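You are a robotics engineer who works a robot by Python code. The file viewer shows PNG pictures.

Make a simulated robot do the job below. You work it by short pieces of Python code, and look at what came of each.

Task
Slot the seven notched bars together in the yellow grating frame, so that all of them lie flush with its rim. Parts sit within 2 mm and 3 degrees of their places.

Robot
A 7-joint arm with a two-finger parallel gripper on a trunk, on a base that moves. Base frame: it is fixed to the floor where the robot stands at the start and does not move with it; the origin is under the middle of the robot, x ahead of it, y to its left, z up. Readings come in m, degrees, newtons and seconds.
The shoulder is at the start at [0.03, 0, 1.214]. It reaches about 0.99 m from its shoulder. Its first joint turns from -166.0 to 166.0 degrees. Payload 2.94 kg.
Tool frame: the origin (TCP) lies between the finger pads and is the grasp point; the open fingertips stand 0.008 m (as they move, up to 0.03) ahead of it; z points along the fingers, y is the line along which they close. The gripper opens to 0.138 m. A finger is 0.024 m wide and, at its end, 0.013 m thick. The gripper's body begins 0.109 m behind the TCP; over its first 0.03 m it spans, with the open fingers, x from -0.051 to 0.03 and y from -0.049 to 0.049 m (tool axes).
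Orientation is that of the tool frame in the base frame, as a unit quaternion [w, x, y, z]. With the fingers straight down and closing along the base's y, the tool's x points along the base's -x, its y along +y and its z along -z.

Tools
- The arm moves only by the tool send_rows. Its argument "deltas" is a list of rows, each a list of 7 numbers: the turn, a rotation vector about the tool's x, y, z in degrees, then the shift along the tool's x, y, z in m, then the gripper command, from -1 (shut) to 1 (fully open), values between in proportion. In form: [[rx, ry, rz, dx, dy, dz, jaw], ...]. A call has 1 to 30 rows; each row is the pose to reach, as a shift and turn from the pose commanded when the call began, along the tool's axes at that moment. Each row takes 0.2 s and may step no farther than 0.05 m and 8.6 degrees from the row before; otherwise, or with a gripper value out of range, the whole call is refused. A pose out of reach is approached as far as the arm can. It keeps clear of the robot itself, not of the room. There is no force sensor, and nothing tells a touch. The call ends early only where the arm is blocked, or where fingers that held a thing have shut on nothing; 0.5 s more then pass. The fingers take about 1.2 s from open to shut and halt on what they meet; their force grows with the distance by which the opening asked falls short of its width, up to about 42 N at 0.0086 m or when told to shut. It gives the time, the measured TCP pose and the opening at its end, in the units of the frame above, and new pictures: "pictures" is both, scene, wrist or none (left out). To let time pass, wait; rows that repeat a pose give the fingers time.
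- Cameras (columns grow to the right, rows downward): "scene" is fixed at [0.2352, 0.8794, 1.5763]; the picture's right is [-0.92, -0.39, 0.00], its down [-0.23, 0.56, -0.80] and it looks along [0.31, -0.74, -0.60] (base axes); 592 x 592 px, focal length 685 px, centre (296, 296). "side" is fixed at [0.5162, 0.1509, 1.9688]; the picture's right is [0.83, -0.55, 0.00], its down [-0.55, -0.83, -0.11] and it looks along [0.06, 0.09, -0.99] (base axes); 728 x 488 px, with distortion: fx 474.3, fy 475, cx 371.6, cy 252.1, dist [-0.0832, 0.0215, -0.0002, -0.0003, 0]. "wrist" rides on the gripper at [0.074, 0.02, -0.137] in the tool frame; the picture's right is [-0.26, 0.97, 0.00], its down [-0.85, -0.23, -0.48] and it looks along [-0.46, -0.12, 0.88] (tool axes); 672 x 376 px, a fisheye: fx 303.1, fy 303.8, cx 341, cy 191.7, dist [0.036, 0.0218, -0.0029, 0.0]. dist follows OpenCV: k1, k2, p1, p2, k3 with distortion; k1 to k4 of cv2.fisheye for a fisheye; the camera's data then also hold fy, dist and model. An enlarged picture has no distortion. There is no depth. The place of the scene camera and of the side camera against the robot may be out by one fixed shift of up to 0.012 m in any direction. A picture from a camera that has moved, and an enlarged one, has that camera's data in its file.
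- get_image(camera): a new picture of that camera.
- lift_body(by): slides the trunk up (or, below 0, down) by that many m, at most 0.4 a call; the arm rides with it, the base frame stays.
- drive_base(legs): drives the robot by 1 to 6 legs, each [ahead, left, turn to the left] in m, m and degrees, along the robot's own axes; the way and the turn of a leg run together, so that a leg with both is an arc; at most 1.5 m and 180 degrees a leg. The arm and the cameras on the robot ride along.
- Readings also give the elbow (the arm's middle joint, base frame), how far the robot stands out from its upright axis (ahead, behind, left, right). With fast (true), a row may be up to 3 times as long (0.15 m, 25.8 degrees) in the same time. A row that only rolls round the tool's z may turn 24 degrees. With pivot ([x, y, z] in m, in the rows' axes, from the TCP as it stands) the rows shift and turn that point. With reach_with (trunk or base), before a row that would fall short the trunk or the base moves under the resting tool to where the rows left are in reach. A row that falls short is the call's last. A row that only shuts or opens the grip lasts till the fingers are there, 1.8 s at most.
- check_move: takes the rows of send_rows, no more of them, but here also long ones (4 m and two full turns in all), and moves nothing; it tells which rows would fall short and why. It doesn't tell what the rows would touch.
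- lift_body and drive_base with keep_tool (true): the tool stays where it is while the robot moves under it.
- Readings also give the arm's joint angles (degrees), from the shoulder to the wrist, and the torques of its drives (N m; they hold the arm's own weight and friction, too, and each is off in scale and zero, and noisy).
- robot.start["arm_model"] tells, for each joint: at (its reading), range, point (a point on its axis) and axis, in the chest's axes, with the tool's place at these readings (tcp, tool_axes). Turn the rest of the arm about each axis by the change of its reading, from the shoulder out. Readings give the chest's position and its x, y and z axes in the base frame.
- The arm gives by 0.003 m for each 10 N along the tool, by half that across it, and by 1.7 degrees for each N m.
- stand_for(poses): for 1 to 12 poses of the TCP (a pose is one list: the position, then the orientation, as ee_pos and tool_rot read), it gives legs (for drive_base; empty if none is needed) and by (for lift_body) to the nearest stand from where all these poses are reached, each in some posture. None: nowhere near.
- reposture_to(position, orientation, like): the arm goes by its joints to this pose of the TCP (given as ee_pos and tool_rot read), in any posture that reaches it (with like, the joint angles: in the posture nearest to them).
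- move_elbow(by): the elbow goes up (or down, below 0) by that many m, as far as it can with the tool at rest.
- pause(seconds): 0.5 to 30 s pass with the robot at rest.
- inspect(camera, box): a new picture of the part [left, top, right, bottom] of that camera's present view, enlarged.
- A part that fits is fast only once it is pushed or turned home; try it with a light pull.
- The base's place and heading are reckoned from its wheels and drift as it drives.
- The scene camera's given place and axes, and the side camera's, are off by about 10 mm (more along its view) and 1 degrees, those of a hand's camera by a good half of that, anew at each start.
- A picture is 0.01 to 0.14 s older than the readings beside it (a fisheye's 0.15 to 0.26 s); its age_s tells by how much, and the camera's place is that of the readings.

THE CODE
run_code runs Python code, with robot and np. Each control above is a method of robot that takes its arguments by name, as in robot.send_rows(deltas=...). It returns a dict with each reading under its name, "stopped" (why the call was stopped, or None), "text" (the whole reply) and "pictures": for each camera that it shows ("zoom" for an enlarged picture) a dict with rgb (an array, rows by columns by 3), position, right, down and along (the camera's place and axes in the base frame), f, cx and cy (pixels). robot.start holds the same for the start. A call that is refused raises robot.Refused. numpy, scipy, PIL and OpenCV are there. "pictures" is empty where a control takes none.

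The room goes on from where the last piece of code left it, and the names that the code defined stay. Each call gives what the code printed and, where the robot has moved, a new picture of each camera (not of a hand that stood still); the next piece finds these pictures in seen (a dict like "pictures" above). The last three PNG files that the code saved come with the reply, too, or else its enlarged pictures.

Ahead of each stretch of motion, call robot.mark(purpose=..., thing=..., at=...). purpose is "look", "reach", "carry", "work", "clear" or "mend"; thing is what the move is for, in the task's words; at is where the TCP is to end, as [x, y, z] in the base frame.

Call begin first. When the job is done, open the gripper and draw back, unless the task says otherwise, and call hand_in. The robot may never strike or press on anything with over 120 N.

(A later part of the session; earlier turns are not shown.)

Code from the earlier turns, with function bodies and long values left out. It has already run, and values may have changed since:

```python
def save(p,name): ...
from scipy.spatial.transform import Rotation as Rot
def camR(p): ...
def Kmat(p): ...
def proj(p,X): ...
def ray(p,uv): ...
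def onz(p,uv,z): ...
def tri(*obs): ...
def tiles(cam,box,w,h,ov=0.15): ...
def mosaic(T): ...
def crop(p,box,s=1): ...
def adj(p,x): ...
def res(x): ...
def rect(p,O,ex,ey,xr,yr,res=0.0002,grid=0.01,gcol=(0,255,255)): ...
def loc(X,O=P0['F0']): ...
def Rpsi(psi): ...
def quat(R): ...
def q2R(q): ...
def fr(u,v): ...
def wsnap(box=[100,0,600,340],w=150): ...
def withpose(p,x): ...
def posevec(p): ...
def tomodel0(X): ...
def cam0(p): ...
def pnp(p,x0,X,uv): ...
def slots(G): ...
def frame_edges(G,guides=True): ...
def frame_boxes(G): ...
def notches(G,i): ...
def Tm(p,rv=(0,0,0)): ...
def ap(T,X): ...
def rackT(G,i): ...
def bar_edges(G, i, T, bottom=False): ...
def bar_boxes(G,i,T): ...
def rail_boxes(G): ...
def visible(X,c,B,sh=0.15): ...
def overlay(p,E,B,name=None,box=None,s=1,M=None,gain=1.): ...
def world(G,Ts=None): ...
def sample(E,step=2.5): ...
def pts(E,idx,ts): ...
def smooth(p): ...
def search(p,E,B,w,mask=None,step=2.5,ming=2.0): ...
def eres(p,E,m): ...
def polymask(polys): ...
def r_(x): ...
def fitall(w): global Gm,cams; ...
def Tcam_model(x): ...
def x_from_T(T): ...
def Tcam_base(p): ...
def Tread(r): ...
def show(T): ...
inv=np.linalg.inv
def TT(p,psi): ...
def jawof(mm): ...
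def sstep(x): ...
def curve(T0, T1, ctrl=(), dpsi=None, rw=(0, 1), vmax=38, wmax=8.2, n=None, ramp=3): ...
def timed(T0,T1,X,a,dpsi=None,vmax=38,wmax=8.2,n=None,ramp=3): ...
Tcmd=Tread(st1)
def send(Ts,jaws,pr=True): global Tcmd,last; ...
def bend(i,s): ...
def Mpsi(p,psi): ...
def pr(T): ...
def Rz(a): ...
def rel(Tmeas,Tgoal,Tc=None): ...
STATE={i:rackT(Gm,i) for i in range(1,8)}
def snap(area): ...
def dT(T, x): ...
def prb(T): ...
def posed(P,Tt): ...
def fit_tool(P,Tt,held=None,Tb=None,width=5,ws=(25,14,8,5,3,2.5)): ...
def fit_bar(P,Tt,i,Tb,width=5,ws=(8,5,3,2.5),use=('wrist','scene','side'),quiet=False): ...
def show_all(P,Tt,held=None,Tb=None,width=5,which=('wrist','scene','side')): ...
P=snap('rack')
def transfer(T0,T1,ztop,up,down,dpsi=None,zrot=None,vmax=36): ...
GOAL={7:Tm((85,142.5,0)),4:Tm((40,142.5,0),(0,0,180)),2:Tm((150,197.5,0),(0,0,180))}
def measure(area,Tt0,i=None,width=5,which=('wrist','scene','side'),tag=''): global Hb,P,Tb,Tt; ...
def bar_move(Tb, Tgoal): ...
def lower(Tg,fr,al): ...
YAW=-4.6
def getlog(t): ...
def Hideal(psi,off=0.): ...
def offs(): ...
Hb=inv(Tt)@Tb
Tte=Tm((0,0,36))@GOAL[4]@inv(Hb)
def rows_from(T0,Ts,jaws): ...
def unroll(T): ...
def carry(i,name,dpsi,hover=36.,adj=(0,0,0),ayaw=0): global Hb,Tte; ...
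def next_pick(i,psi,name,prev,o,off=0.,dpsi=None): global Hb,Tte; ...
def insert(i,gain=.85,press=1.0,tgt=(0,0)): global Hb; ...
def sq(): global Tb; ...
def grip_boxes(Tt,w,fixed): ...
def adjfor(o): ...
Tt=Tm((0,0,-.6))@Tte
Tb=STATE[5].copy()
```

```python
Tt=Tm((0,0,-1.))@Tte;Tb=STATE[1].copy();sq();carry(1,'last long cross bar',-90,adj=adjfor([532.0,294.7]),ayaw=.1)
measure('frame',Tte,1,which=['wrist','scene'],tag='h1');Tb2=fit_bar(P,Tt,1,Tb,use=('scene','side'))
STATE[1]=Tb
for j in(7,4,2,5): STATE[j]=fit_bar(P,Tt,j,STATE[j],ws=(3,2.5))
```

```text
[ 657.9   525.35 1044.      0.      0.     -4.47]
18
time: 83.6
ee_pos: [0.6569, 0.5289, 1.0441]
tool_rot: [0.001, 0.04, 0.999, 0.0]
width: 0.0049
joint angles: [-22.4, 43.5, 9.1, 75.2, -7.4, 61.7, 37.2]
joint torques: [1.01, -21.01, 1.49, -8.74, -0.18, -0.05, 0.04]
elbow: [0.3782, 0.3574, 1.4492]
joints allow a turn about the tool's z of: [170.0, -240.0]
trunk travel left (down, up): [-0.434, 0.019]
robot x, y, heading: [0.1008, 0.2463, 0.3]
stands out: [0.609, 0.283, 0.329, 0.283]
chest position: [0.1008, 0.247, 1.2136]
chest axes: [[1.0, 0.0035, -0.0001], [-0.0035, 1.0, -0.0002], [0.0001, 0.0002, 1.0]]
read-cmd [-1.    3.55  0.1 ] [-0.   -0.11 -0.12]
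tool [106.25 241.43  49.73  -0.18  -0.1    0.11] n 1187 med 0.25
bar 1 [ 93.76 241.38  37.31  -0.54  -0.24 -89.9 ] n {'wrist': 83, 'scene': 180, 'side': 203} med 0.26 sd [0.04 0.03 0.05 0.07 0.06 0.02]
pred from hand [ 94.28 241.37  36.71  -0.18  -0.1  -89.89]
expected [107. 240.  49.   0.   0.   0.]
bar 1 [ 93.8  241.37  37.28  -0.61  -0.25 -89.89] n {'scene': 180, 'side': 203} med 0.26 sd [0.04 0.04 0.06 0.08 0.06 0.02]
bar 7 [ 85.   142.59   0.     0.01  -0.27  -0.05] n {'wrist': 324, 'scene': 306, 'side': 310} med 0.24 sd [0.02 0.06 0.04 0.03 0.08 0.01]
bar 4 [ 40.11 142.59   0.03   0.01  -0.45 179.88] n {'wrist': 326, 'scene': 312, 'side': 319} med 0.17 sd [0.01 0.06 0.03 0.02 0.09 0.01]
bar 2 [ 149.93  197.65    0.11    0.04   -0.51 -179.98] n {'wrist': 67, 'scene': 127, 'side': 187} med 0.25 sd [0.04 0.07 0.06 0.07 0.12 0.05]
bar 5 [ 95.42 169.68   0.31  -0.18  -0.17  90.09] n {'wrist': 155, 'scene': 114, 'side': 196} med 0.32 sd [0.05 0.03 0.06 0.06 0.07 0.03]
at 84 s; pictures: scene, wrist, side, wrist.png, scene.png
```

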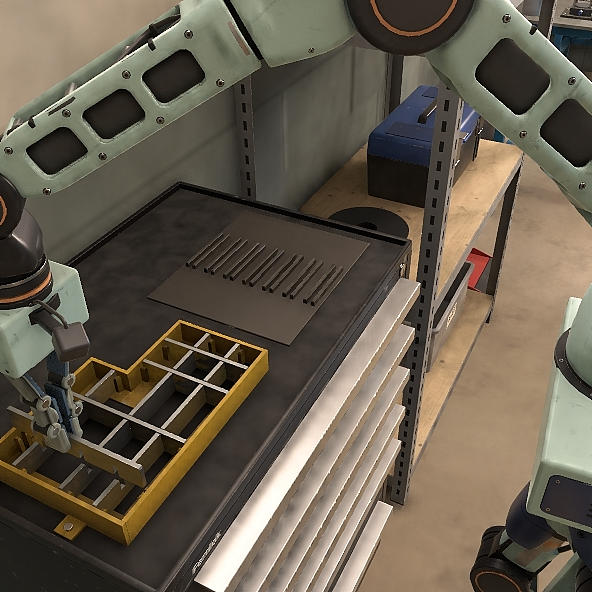

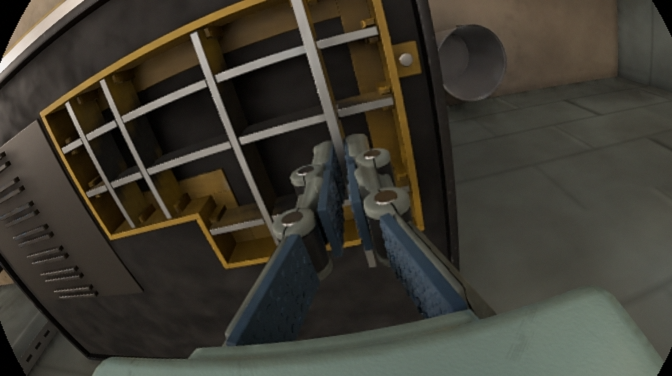

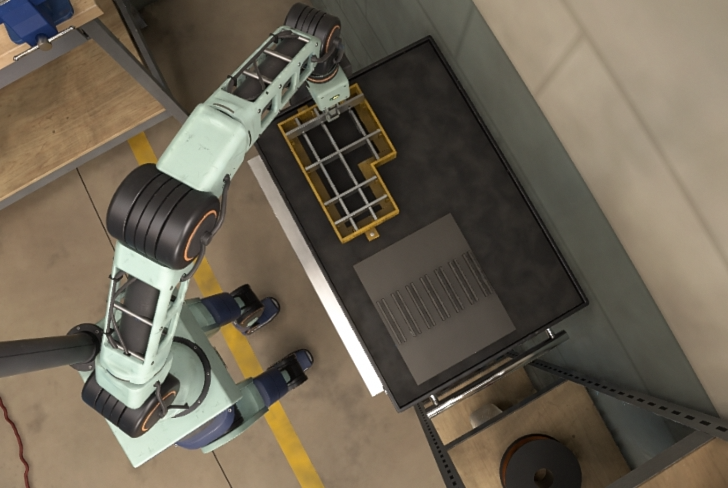

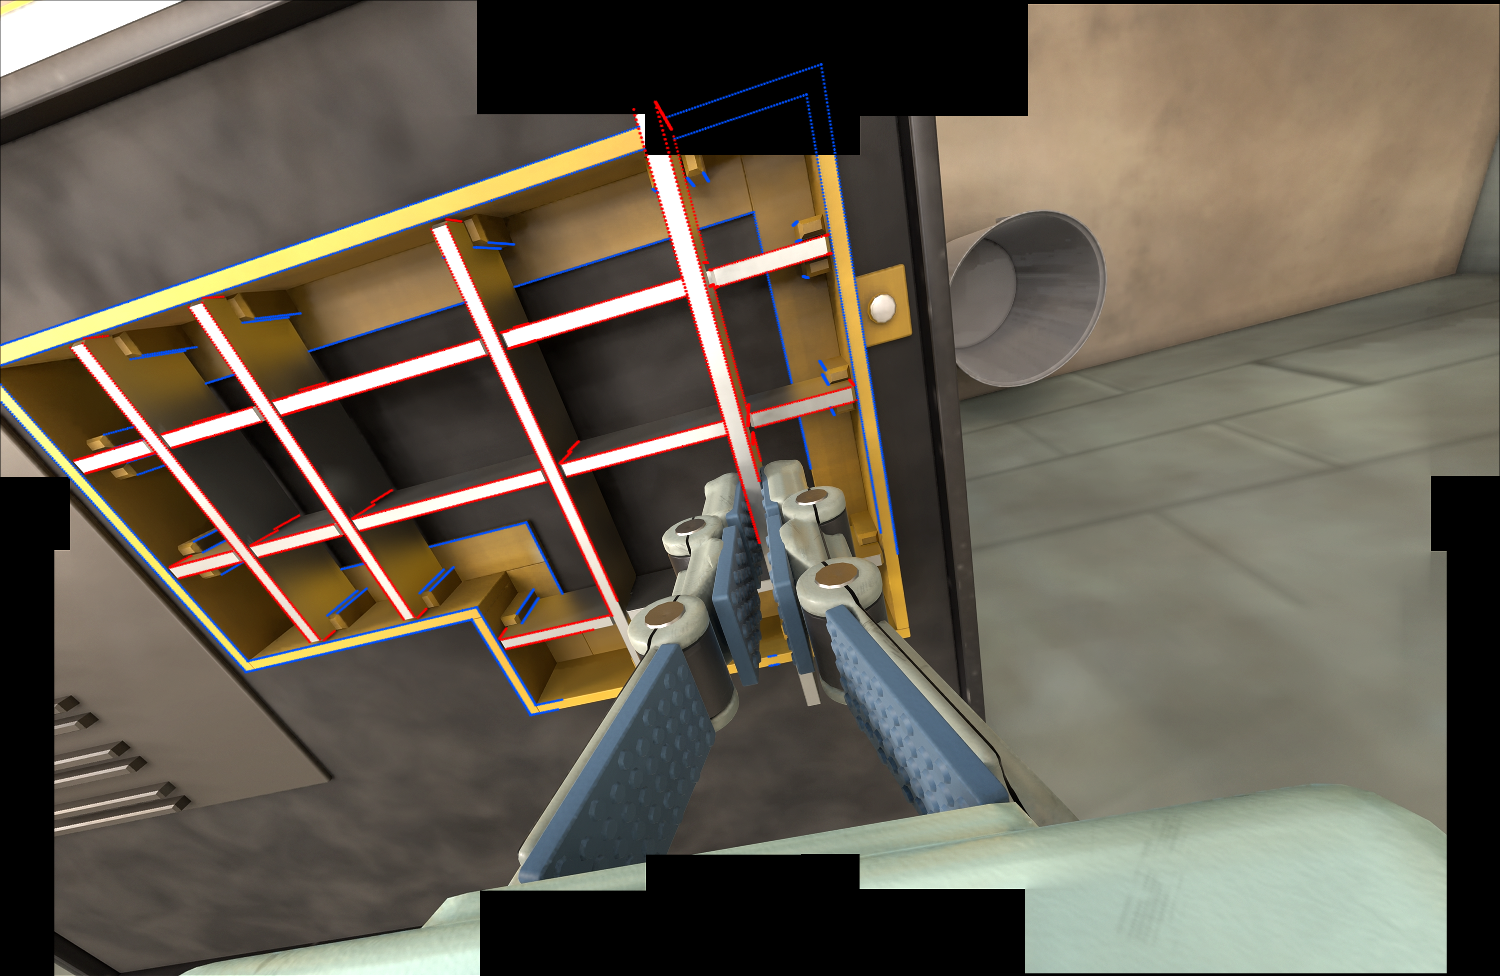

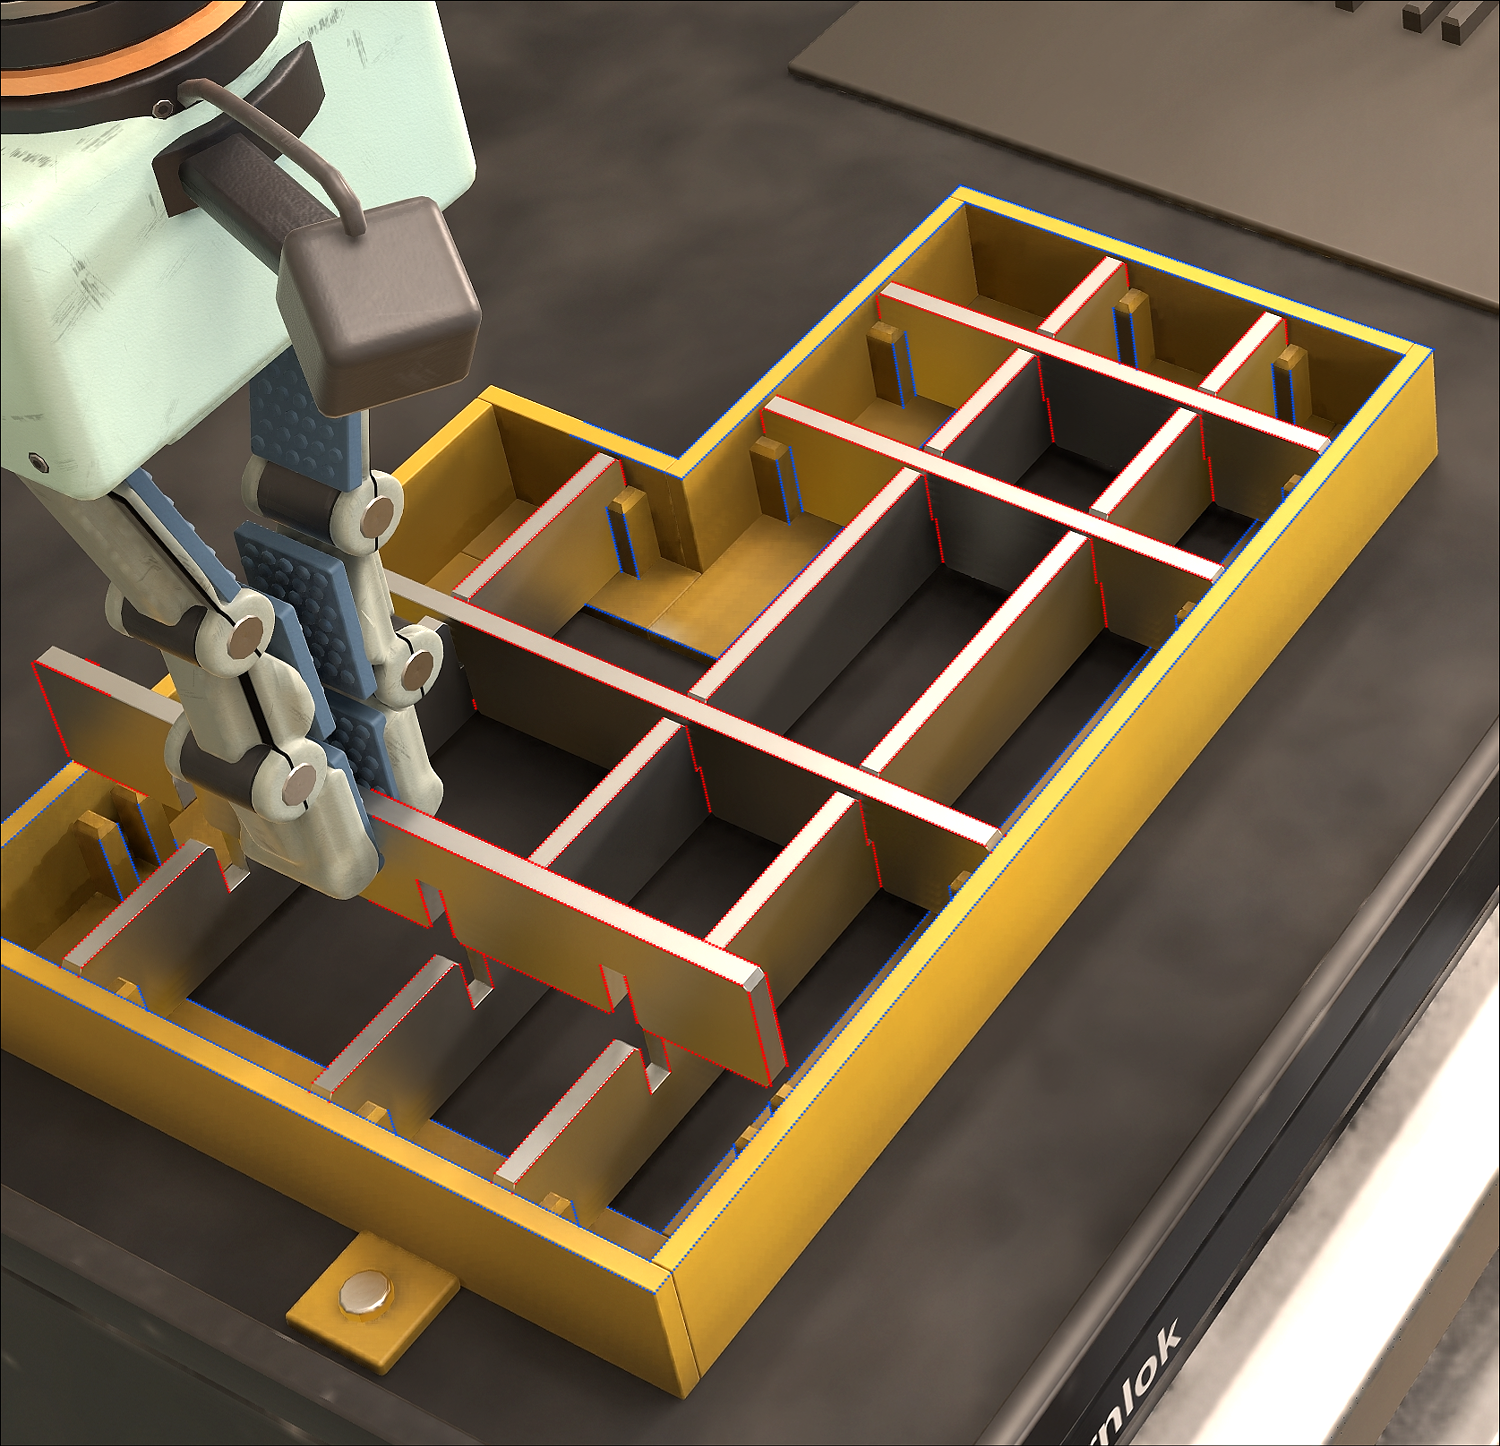

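```python
insert(1,gain=.8,press=1.0,tgt=(.1,.35))
measure('frame',GOAL[1]@inv(Hb),1,which=['scene'],tag='s1');Tb2=fit_bar(P,Tt,1,Tb,use=('scene','side'))
```

```text
time: 85.7
ee_pos: [0.6575, 0.526, 1.0062]
tool_rot: [0.0, 0.039, 0.999, 0.001]
width: 0.0049
joint angles: [-22.1, 46.4, 8.8, 76.6, -7.4, 57.5, 37.0]
joint torques: [0.87, -19.12, 1.65, -7.76, -0.03, 0.22, -0.16]
elbow: [0.3924, 0.3595, 1.4368]
joints allow a turn about the tool's z of: [170.0, -240.0]
trunk travel left (down, up): [-0.434, 0.019]
robot x, y, heading: [0.1007, 0.2463, 0.3]
stands out: [0.61, 0.283, 0.326, 0.283]
chest position: [0.1005, 0.2468, 1.2137]
chest axes: [[1.0, 0.0035, 0.0003], [-0.0035, 1.0, 0.0001], [-0.0003, -0.0001, 1.0]]
read-cmd [-1.44  1.62  0.56] [-0.09 -0.18  0.08]
tool [107.73 239.46  12.78   0.27   0.19  -0.06] n 1026 med 0.47
bar 1 [ 94.67 239.67   0.41   0.1   -0.24 -89.97] n {'wrist': 79, 'scene': 81, 'side': 134} med 0.28 sd [0.08 0.03 0.09 0.07 0.08 0.03]
pred from hand [ 95.18 239.54   0.43  -0.09   0.05 -90.07]
expected [107.54 239.91  12.36   0.36   0.14   0.01]
bar 1 [ 94.65 239.69   0.41   0.17  -0.19 -89.98] n {'scene': 81, 'side': 134} med 0.23 sd [0.07 0.05 0.11 0.17 0.08 0.03]
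at 86 s; pictures: scene, wrist, side, scene.png
```

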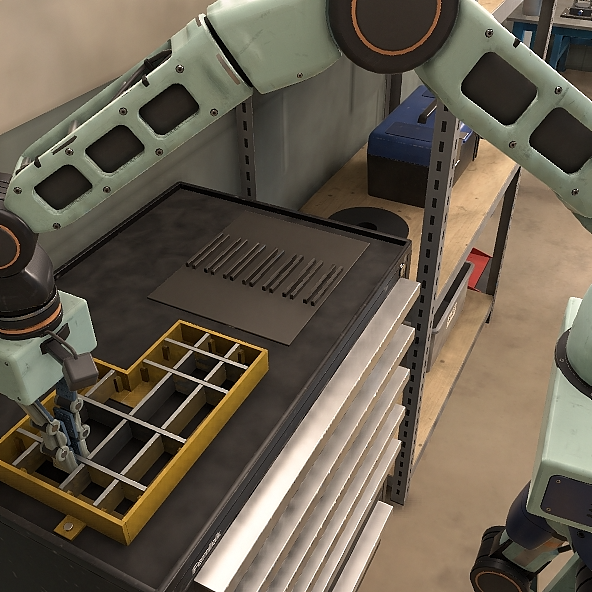

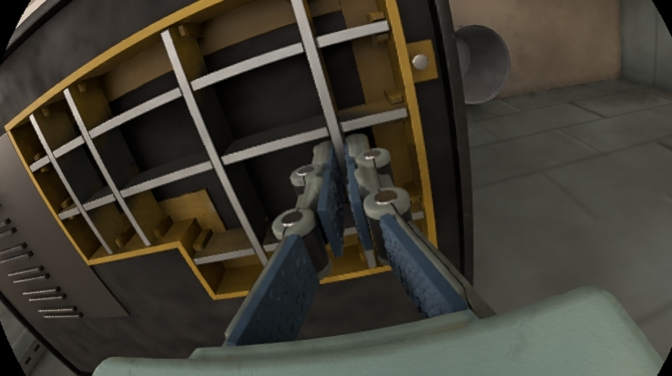

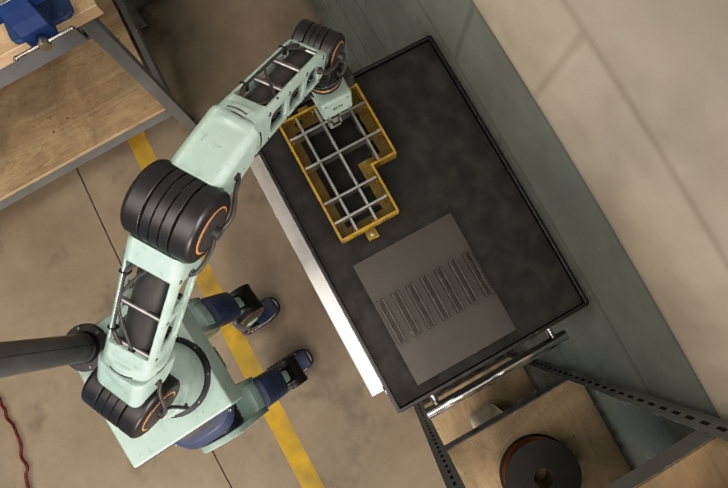

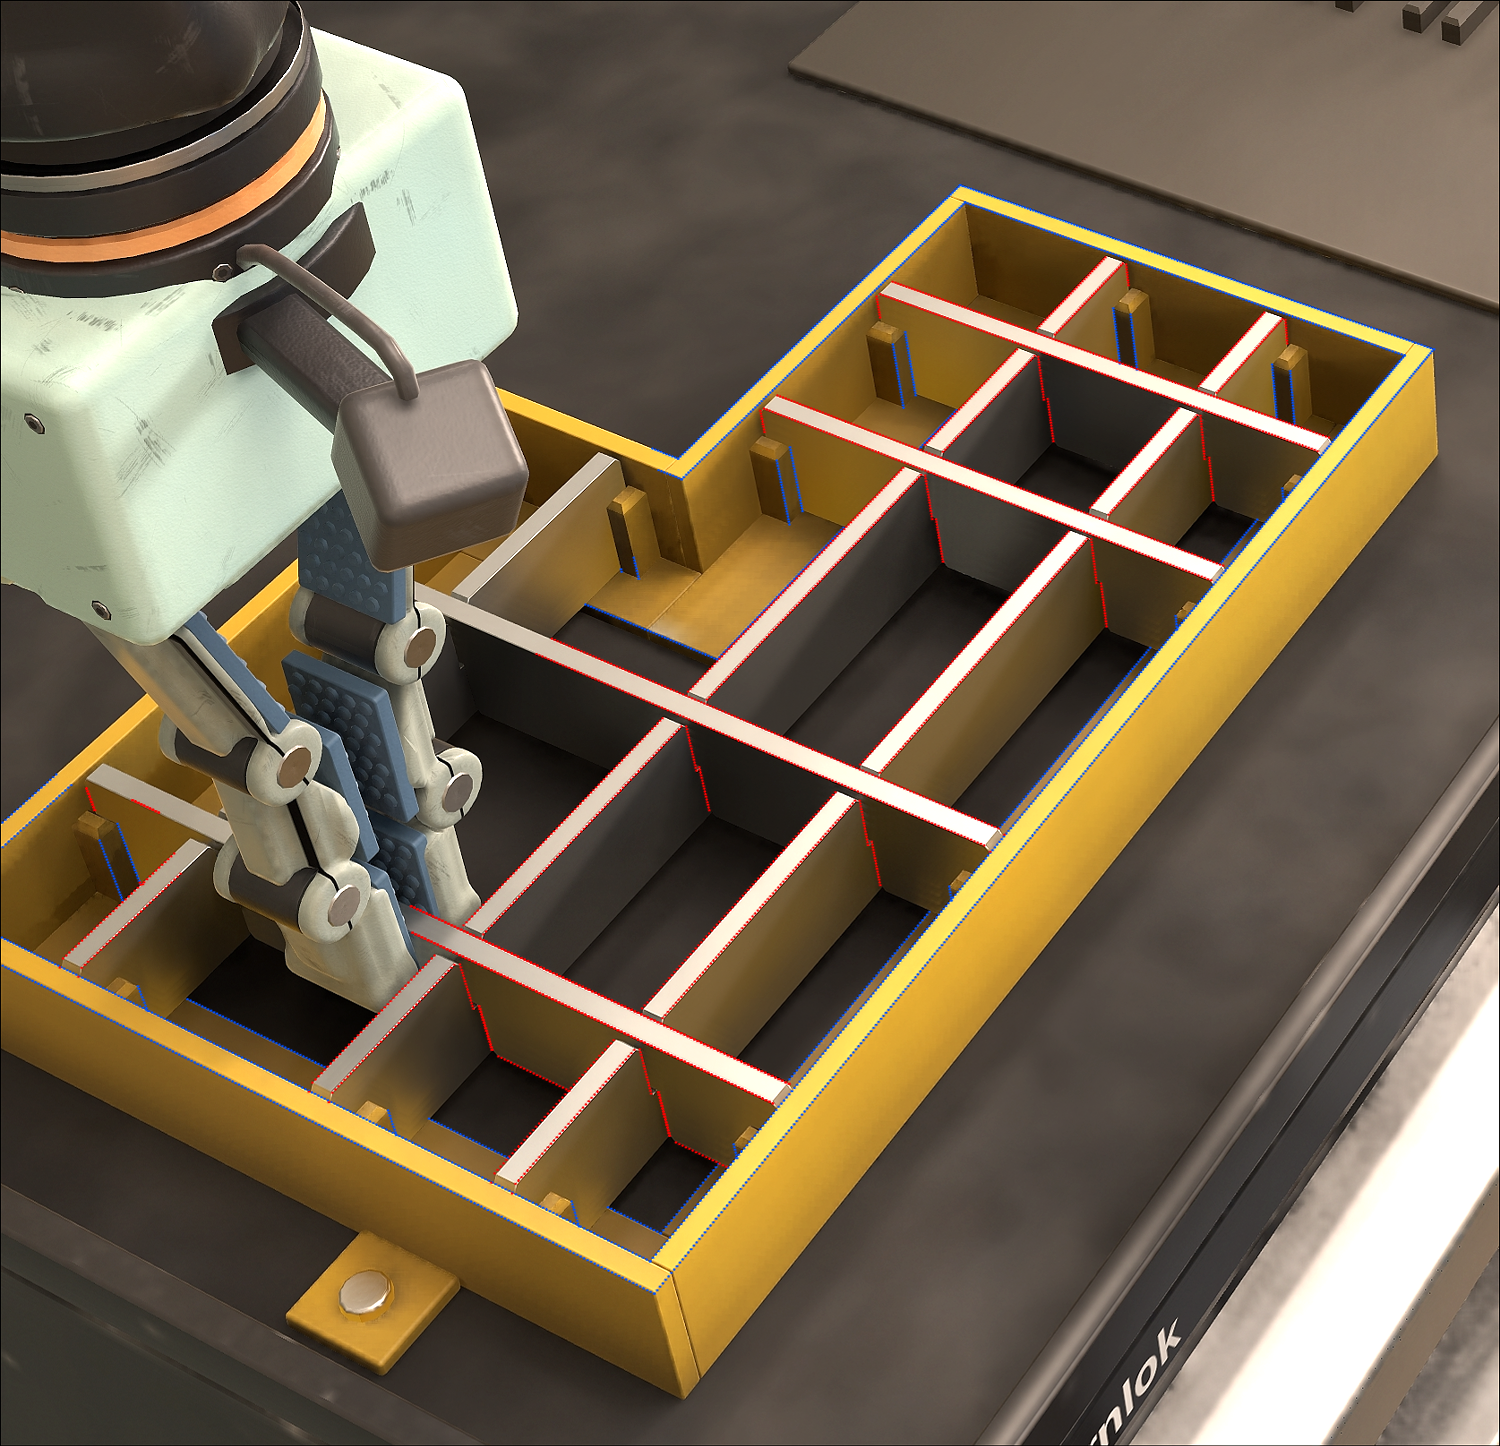

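```python
STATE[1]=Tb
Tg=Tcmd.copy();Tg[:3,3]+=[-70,-25,150]
robot.mark(purpose='clear',thing='last long cross bar',at=list(Tg[:3,3]/1000))
Tte=Tt.copy();Tte[:3,3]+=Rz(-YAW)@[-70,-25,150]
send([Tcmd],jawof(22),False)
z0_=Tcmd[2,3]
path=curve(Tcmd,Tg,[Tcmd[:3,3]+[0,0,70],Tcmd[:3,3]+[0,0,115]],vmax=32)
send(path,[jawof(22) if T[2,3]<z0_+55 else 1. for T in path])
P=snap('frame');Tt=Tte
for j in (7,4,2,3,6,5,1):
    STATE[j]=fit_bar(P,Tt,j,STATE[j],width=130,ws=(5,3,2.5),use=('scene','side'))
    D=inv(GOAL[j])@STATE[j];print('   off mm',np.linalg.norm(D[:3,3]).round(2),'deg',np.linalg.norm(Rot.from_matrix(D[:3,:3]).as_rotvec(degrees=True)).round(2))
save(P['scene'],'a.png');save(P['side'],'b.png')
```

```text
time: 88.4
ee_pos: [0.5873, 0.5009, 1.1537]
tool_rot: [0.0, 0.04, 0.999, 0.002]
width: 0.138
joint angles: [-21.1, 25.5, 10.2, 86.7, -4.4, 68.1, 36.8]
joint torques: [0.22, -16.4, 1.42, -8.82, -0.02, 0.05, 0.08]
elbow: [0.3017, 0.32, 1.5211]
joints allow a turn about the tool's z of: [150.0, -250.0]
trunk travel left (down, up): [-0.434, 0.019]
robot x, y, heading: [0.1008, 0.2463, 0.3]
stands out: [0.54, 0.283, 0.343, 0.283]
chest position: [0.1009, 0.2469, 1.2136]
chest axes: [[1.0, 0.0035, -0.0001], [-0.0035, 1.0, 0.0], [0.0001, 0.0, 1.0]]
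read-cmd [-1.64  1.52 -1.94] [ 0.02 -0.19 -0.04]
bar 7 [ 84.91 142.61   0.08   0.03  -0.49  -0.03] n {'scene': 322, 'side': 313} med 0.23 sd [0.03 0.08 0.04 0.03 0.1  0.02]
   off mm 0.16 deg 0.5
bar 4 [ 39.95 142.56   0.03  -0.01  -0.42 179.94] n {'scene': 329, 'side': 197} med 0.02 sd [0.04 0.07 0.06 0.04 0.09 0.02]
   off mm 0.09 deg 0.43
bar 2 [ 149.92  197.59    0.12    0.05   -0.56 -179.96] n {'scene': 184, 'side': 215} med 0.25 sd [0.04 0.07 0.05 0.06 0.12 0.04]
   off mm 0.17 deg 0.56
bar 3 [67.04 40.09  0.25  0.08 -0.16 90.31] n {'scene': 122, 'side': 135} med 0.25 sd [0.08 0.04 0.06 0.13 0.09 0.06]
   off mm 0.53 deg 0.36
bar 6 [ 66.87  85.45   0.24   0.06  -0.2  -89.97] n {'scene': 123, 'side': 127} med 0.24 sd [0.09 0.04 0.05 0.13 0.09 0.05]
   off mm 0.81 deg 0.21
bar 5 [ 94.68 169.71   0.36  -0.03  -0.16  90.04] n {'scene': 124, 'side': 182} med 0.29 sd [0.09 0.04 0.06 0.11 0.07 0.04]
   off mm 0.56 deg 0.16
bar 1 [ 94.58 239.79   0.44  -0.05  -0.16 -89.97] n {'scene': 149, 'side': 156} med 0.28 sd [0.06 0.04 0.07 0.09 0.07 0.03]
   off mm 0.64 deg 0.17
at 88 s; pictures: scene, wrist, side, a.png, b.png
```

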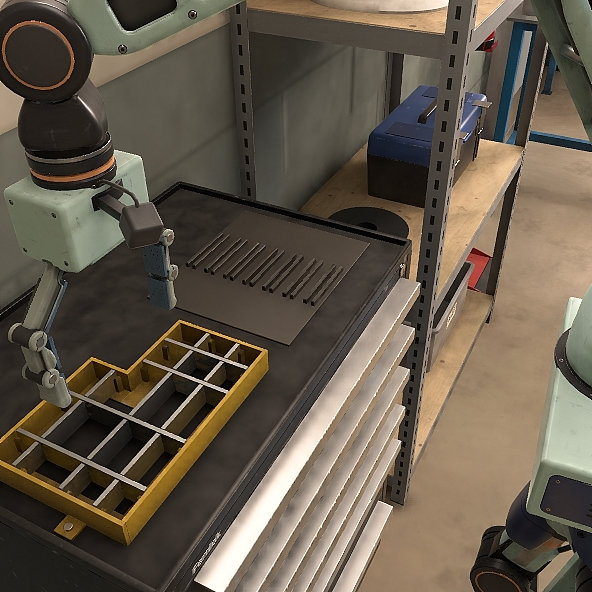

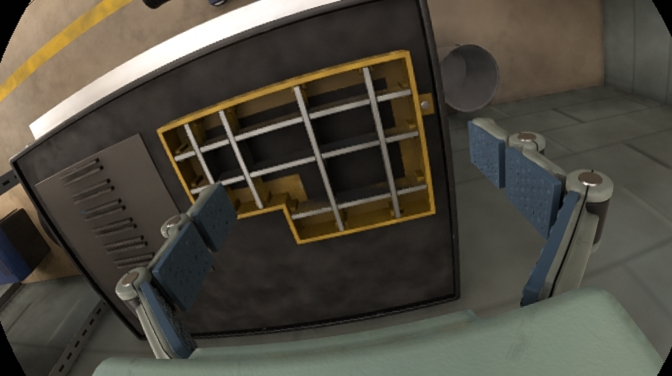

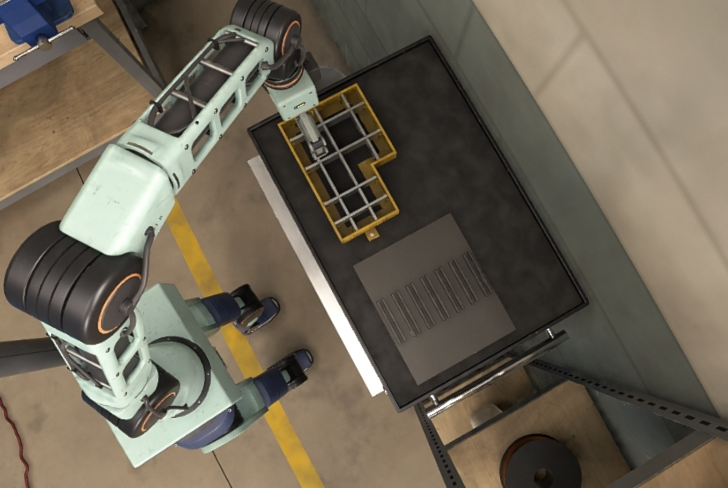

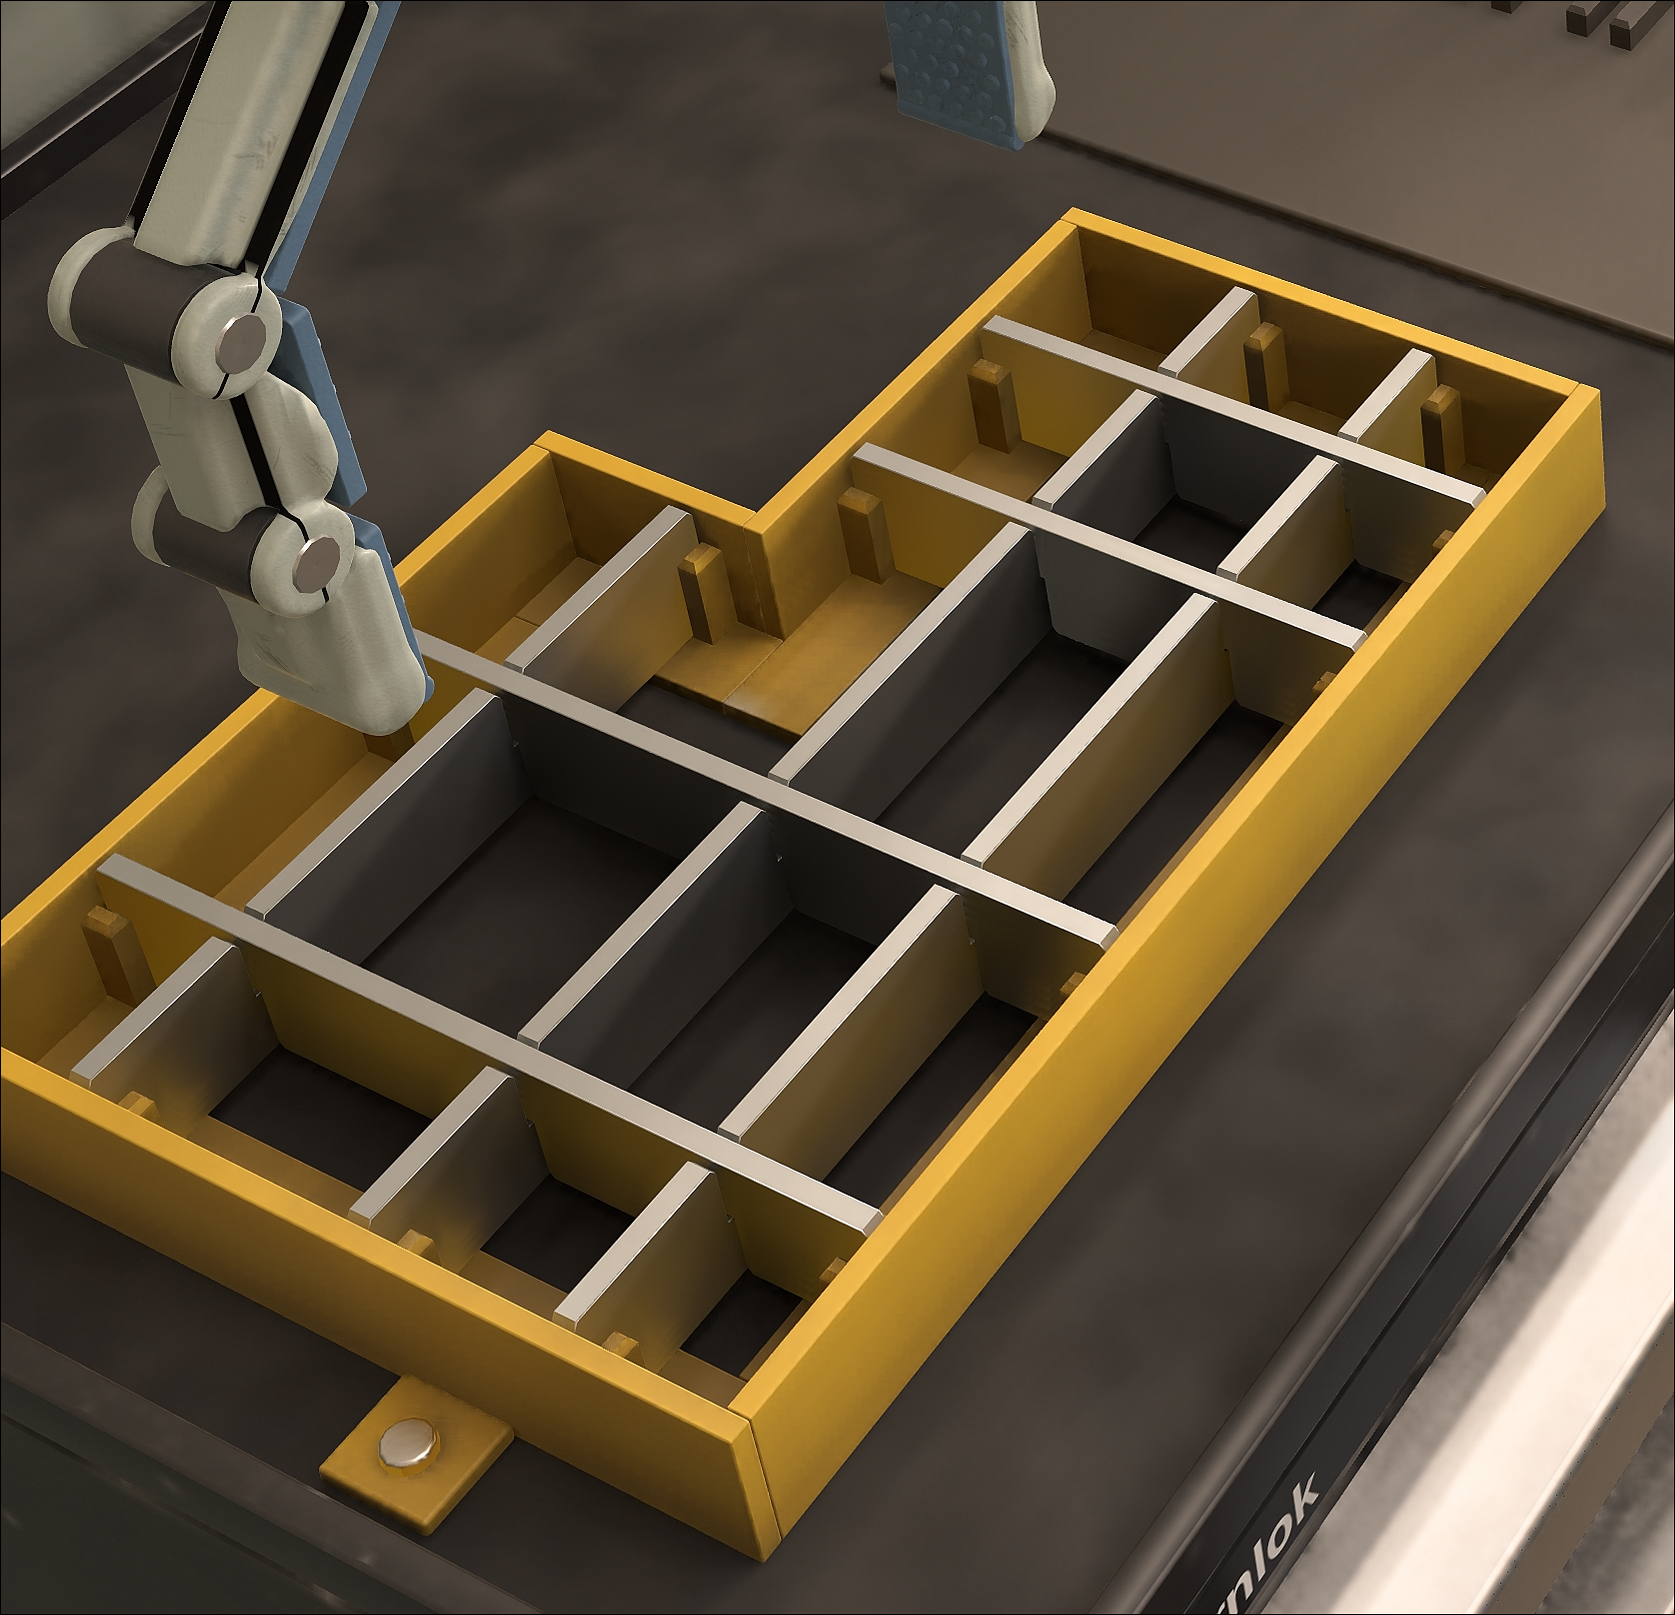

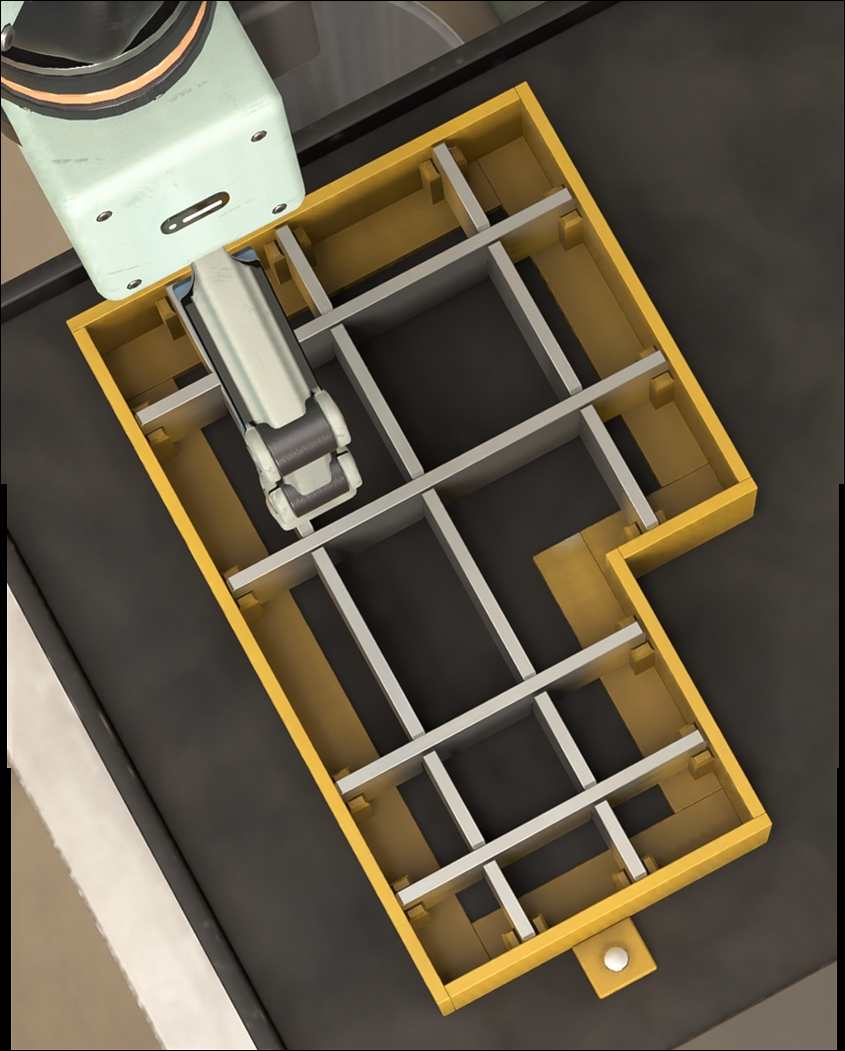

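Request:
hand_in()

```text
Handed in.
```

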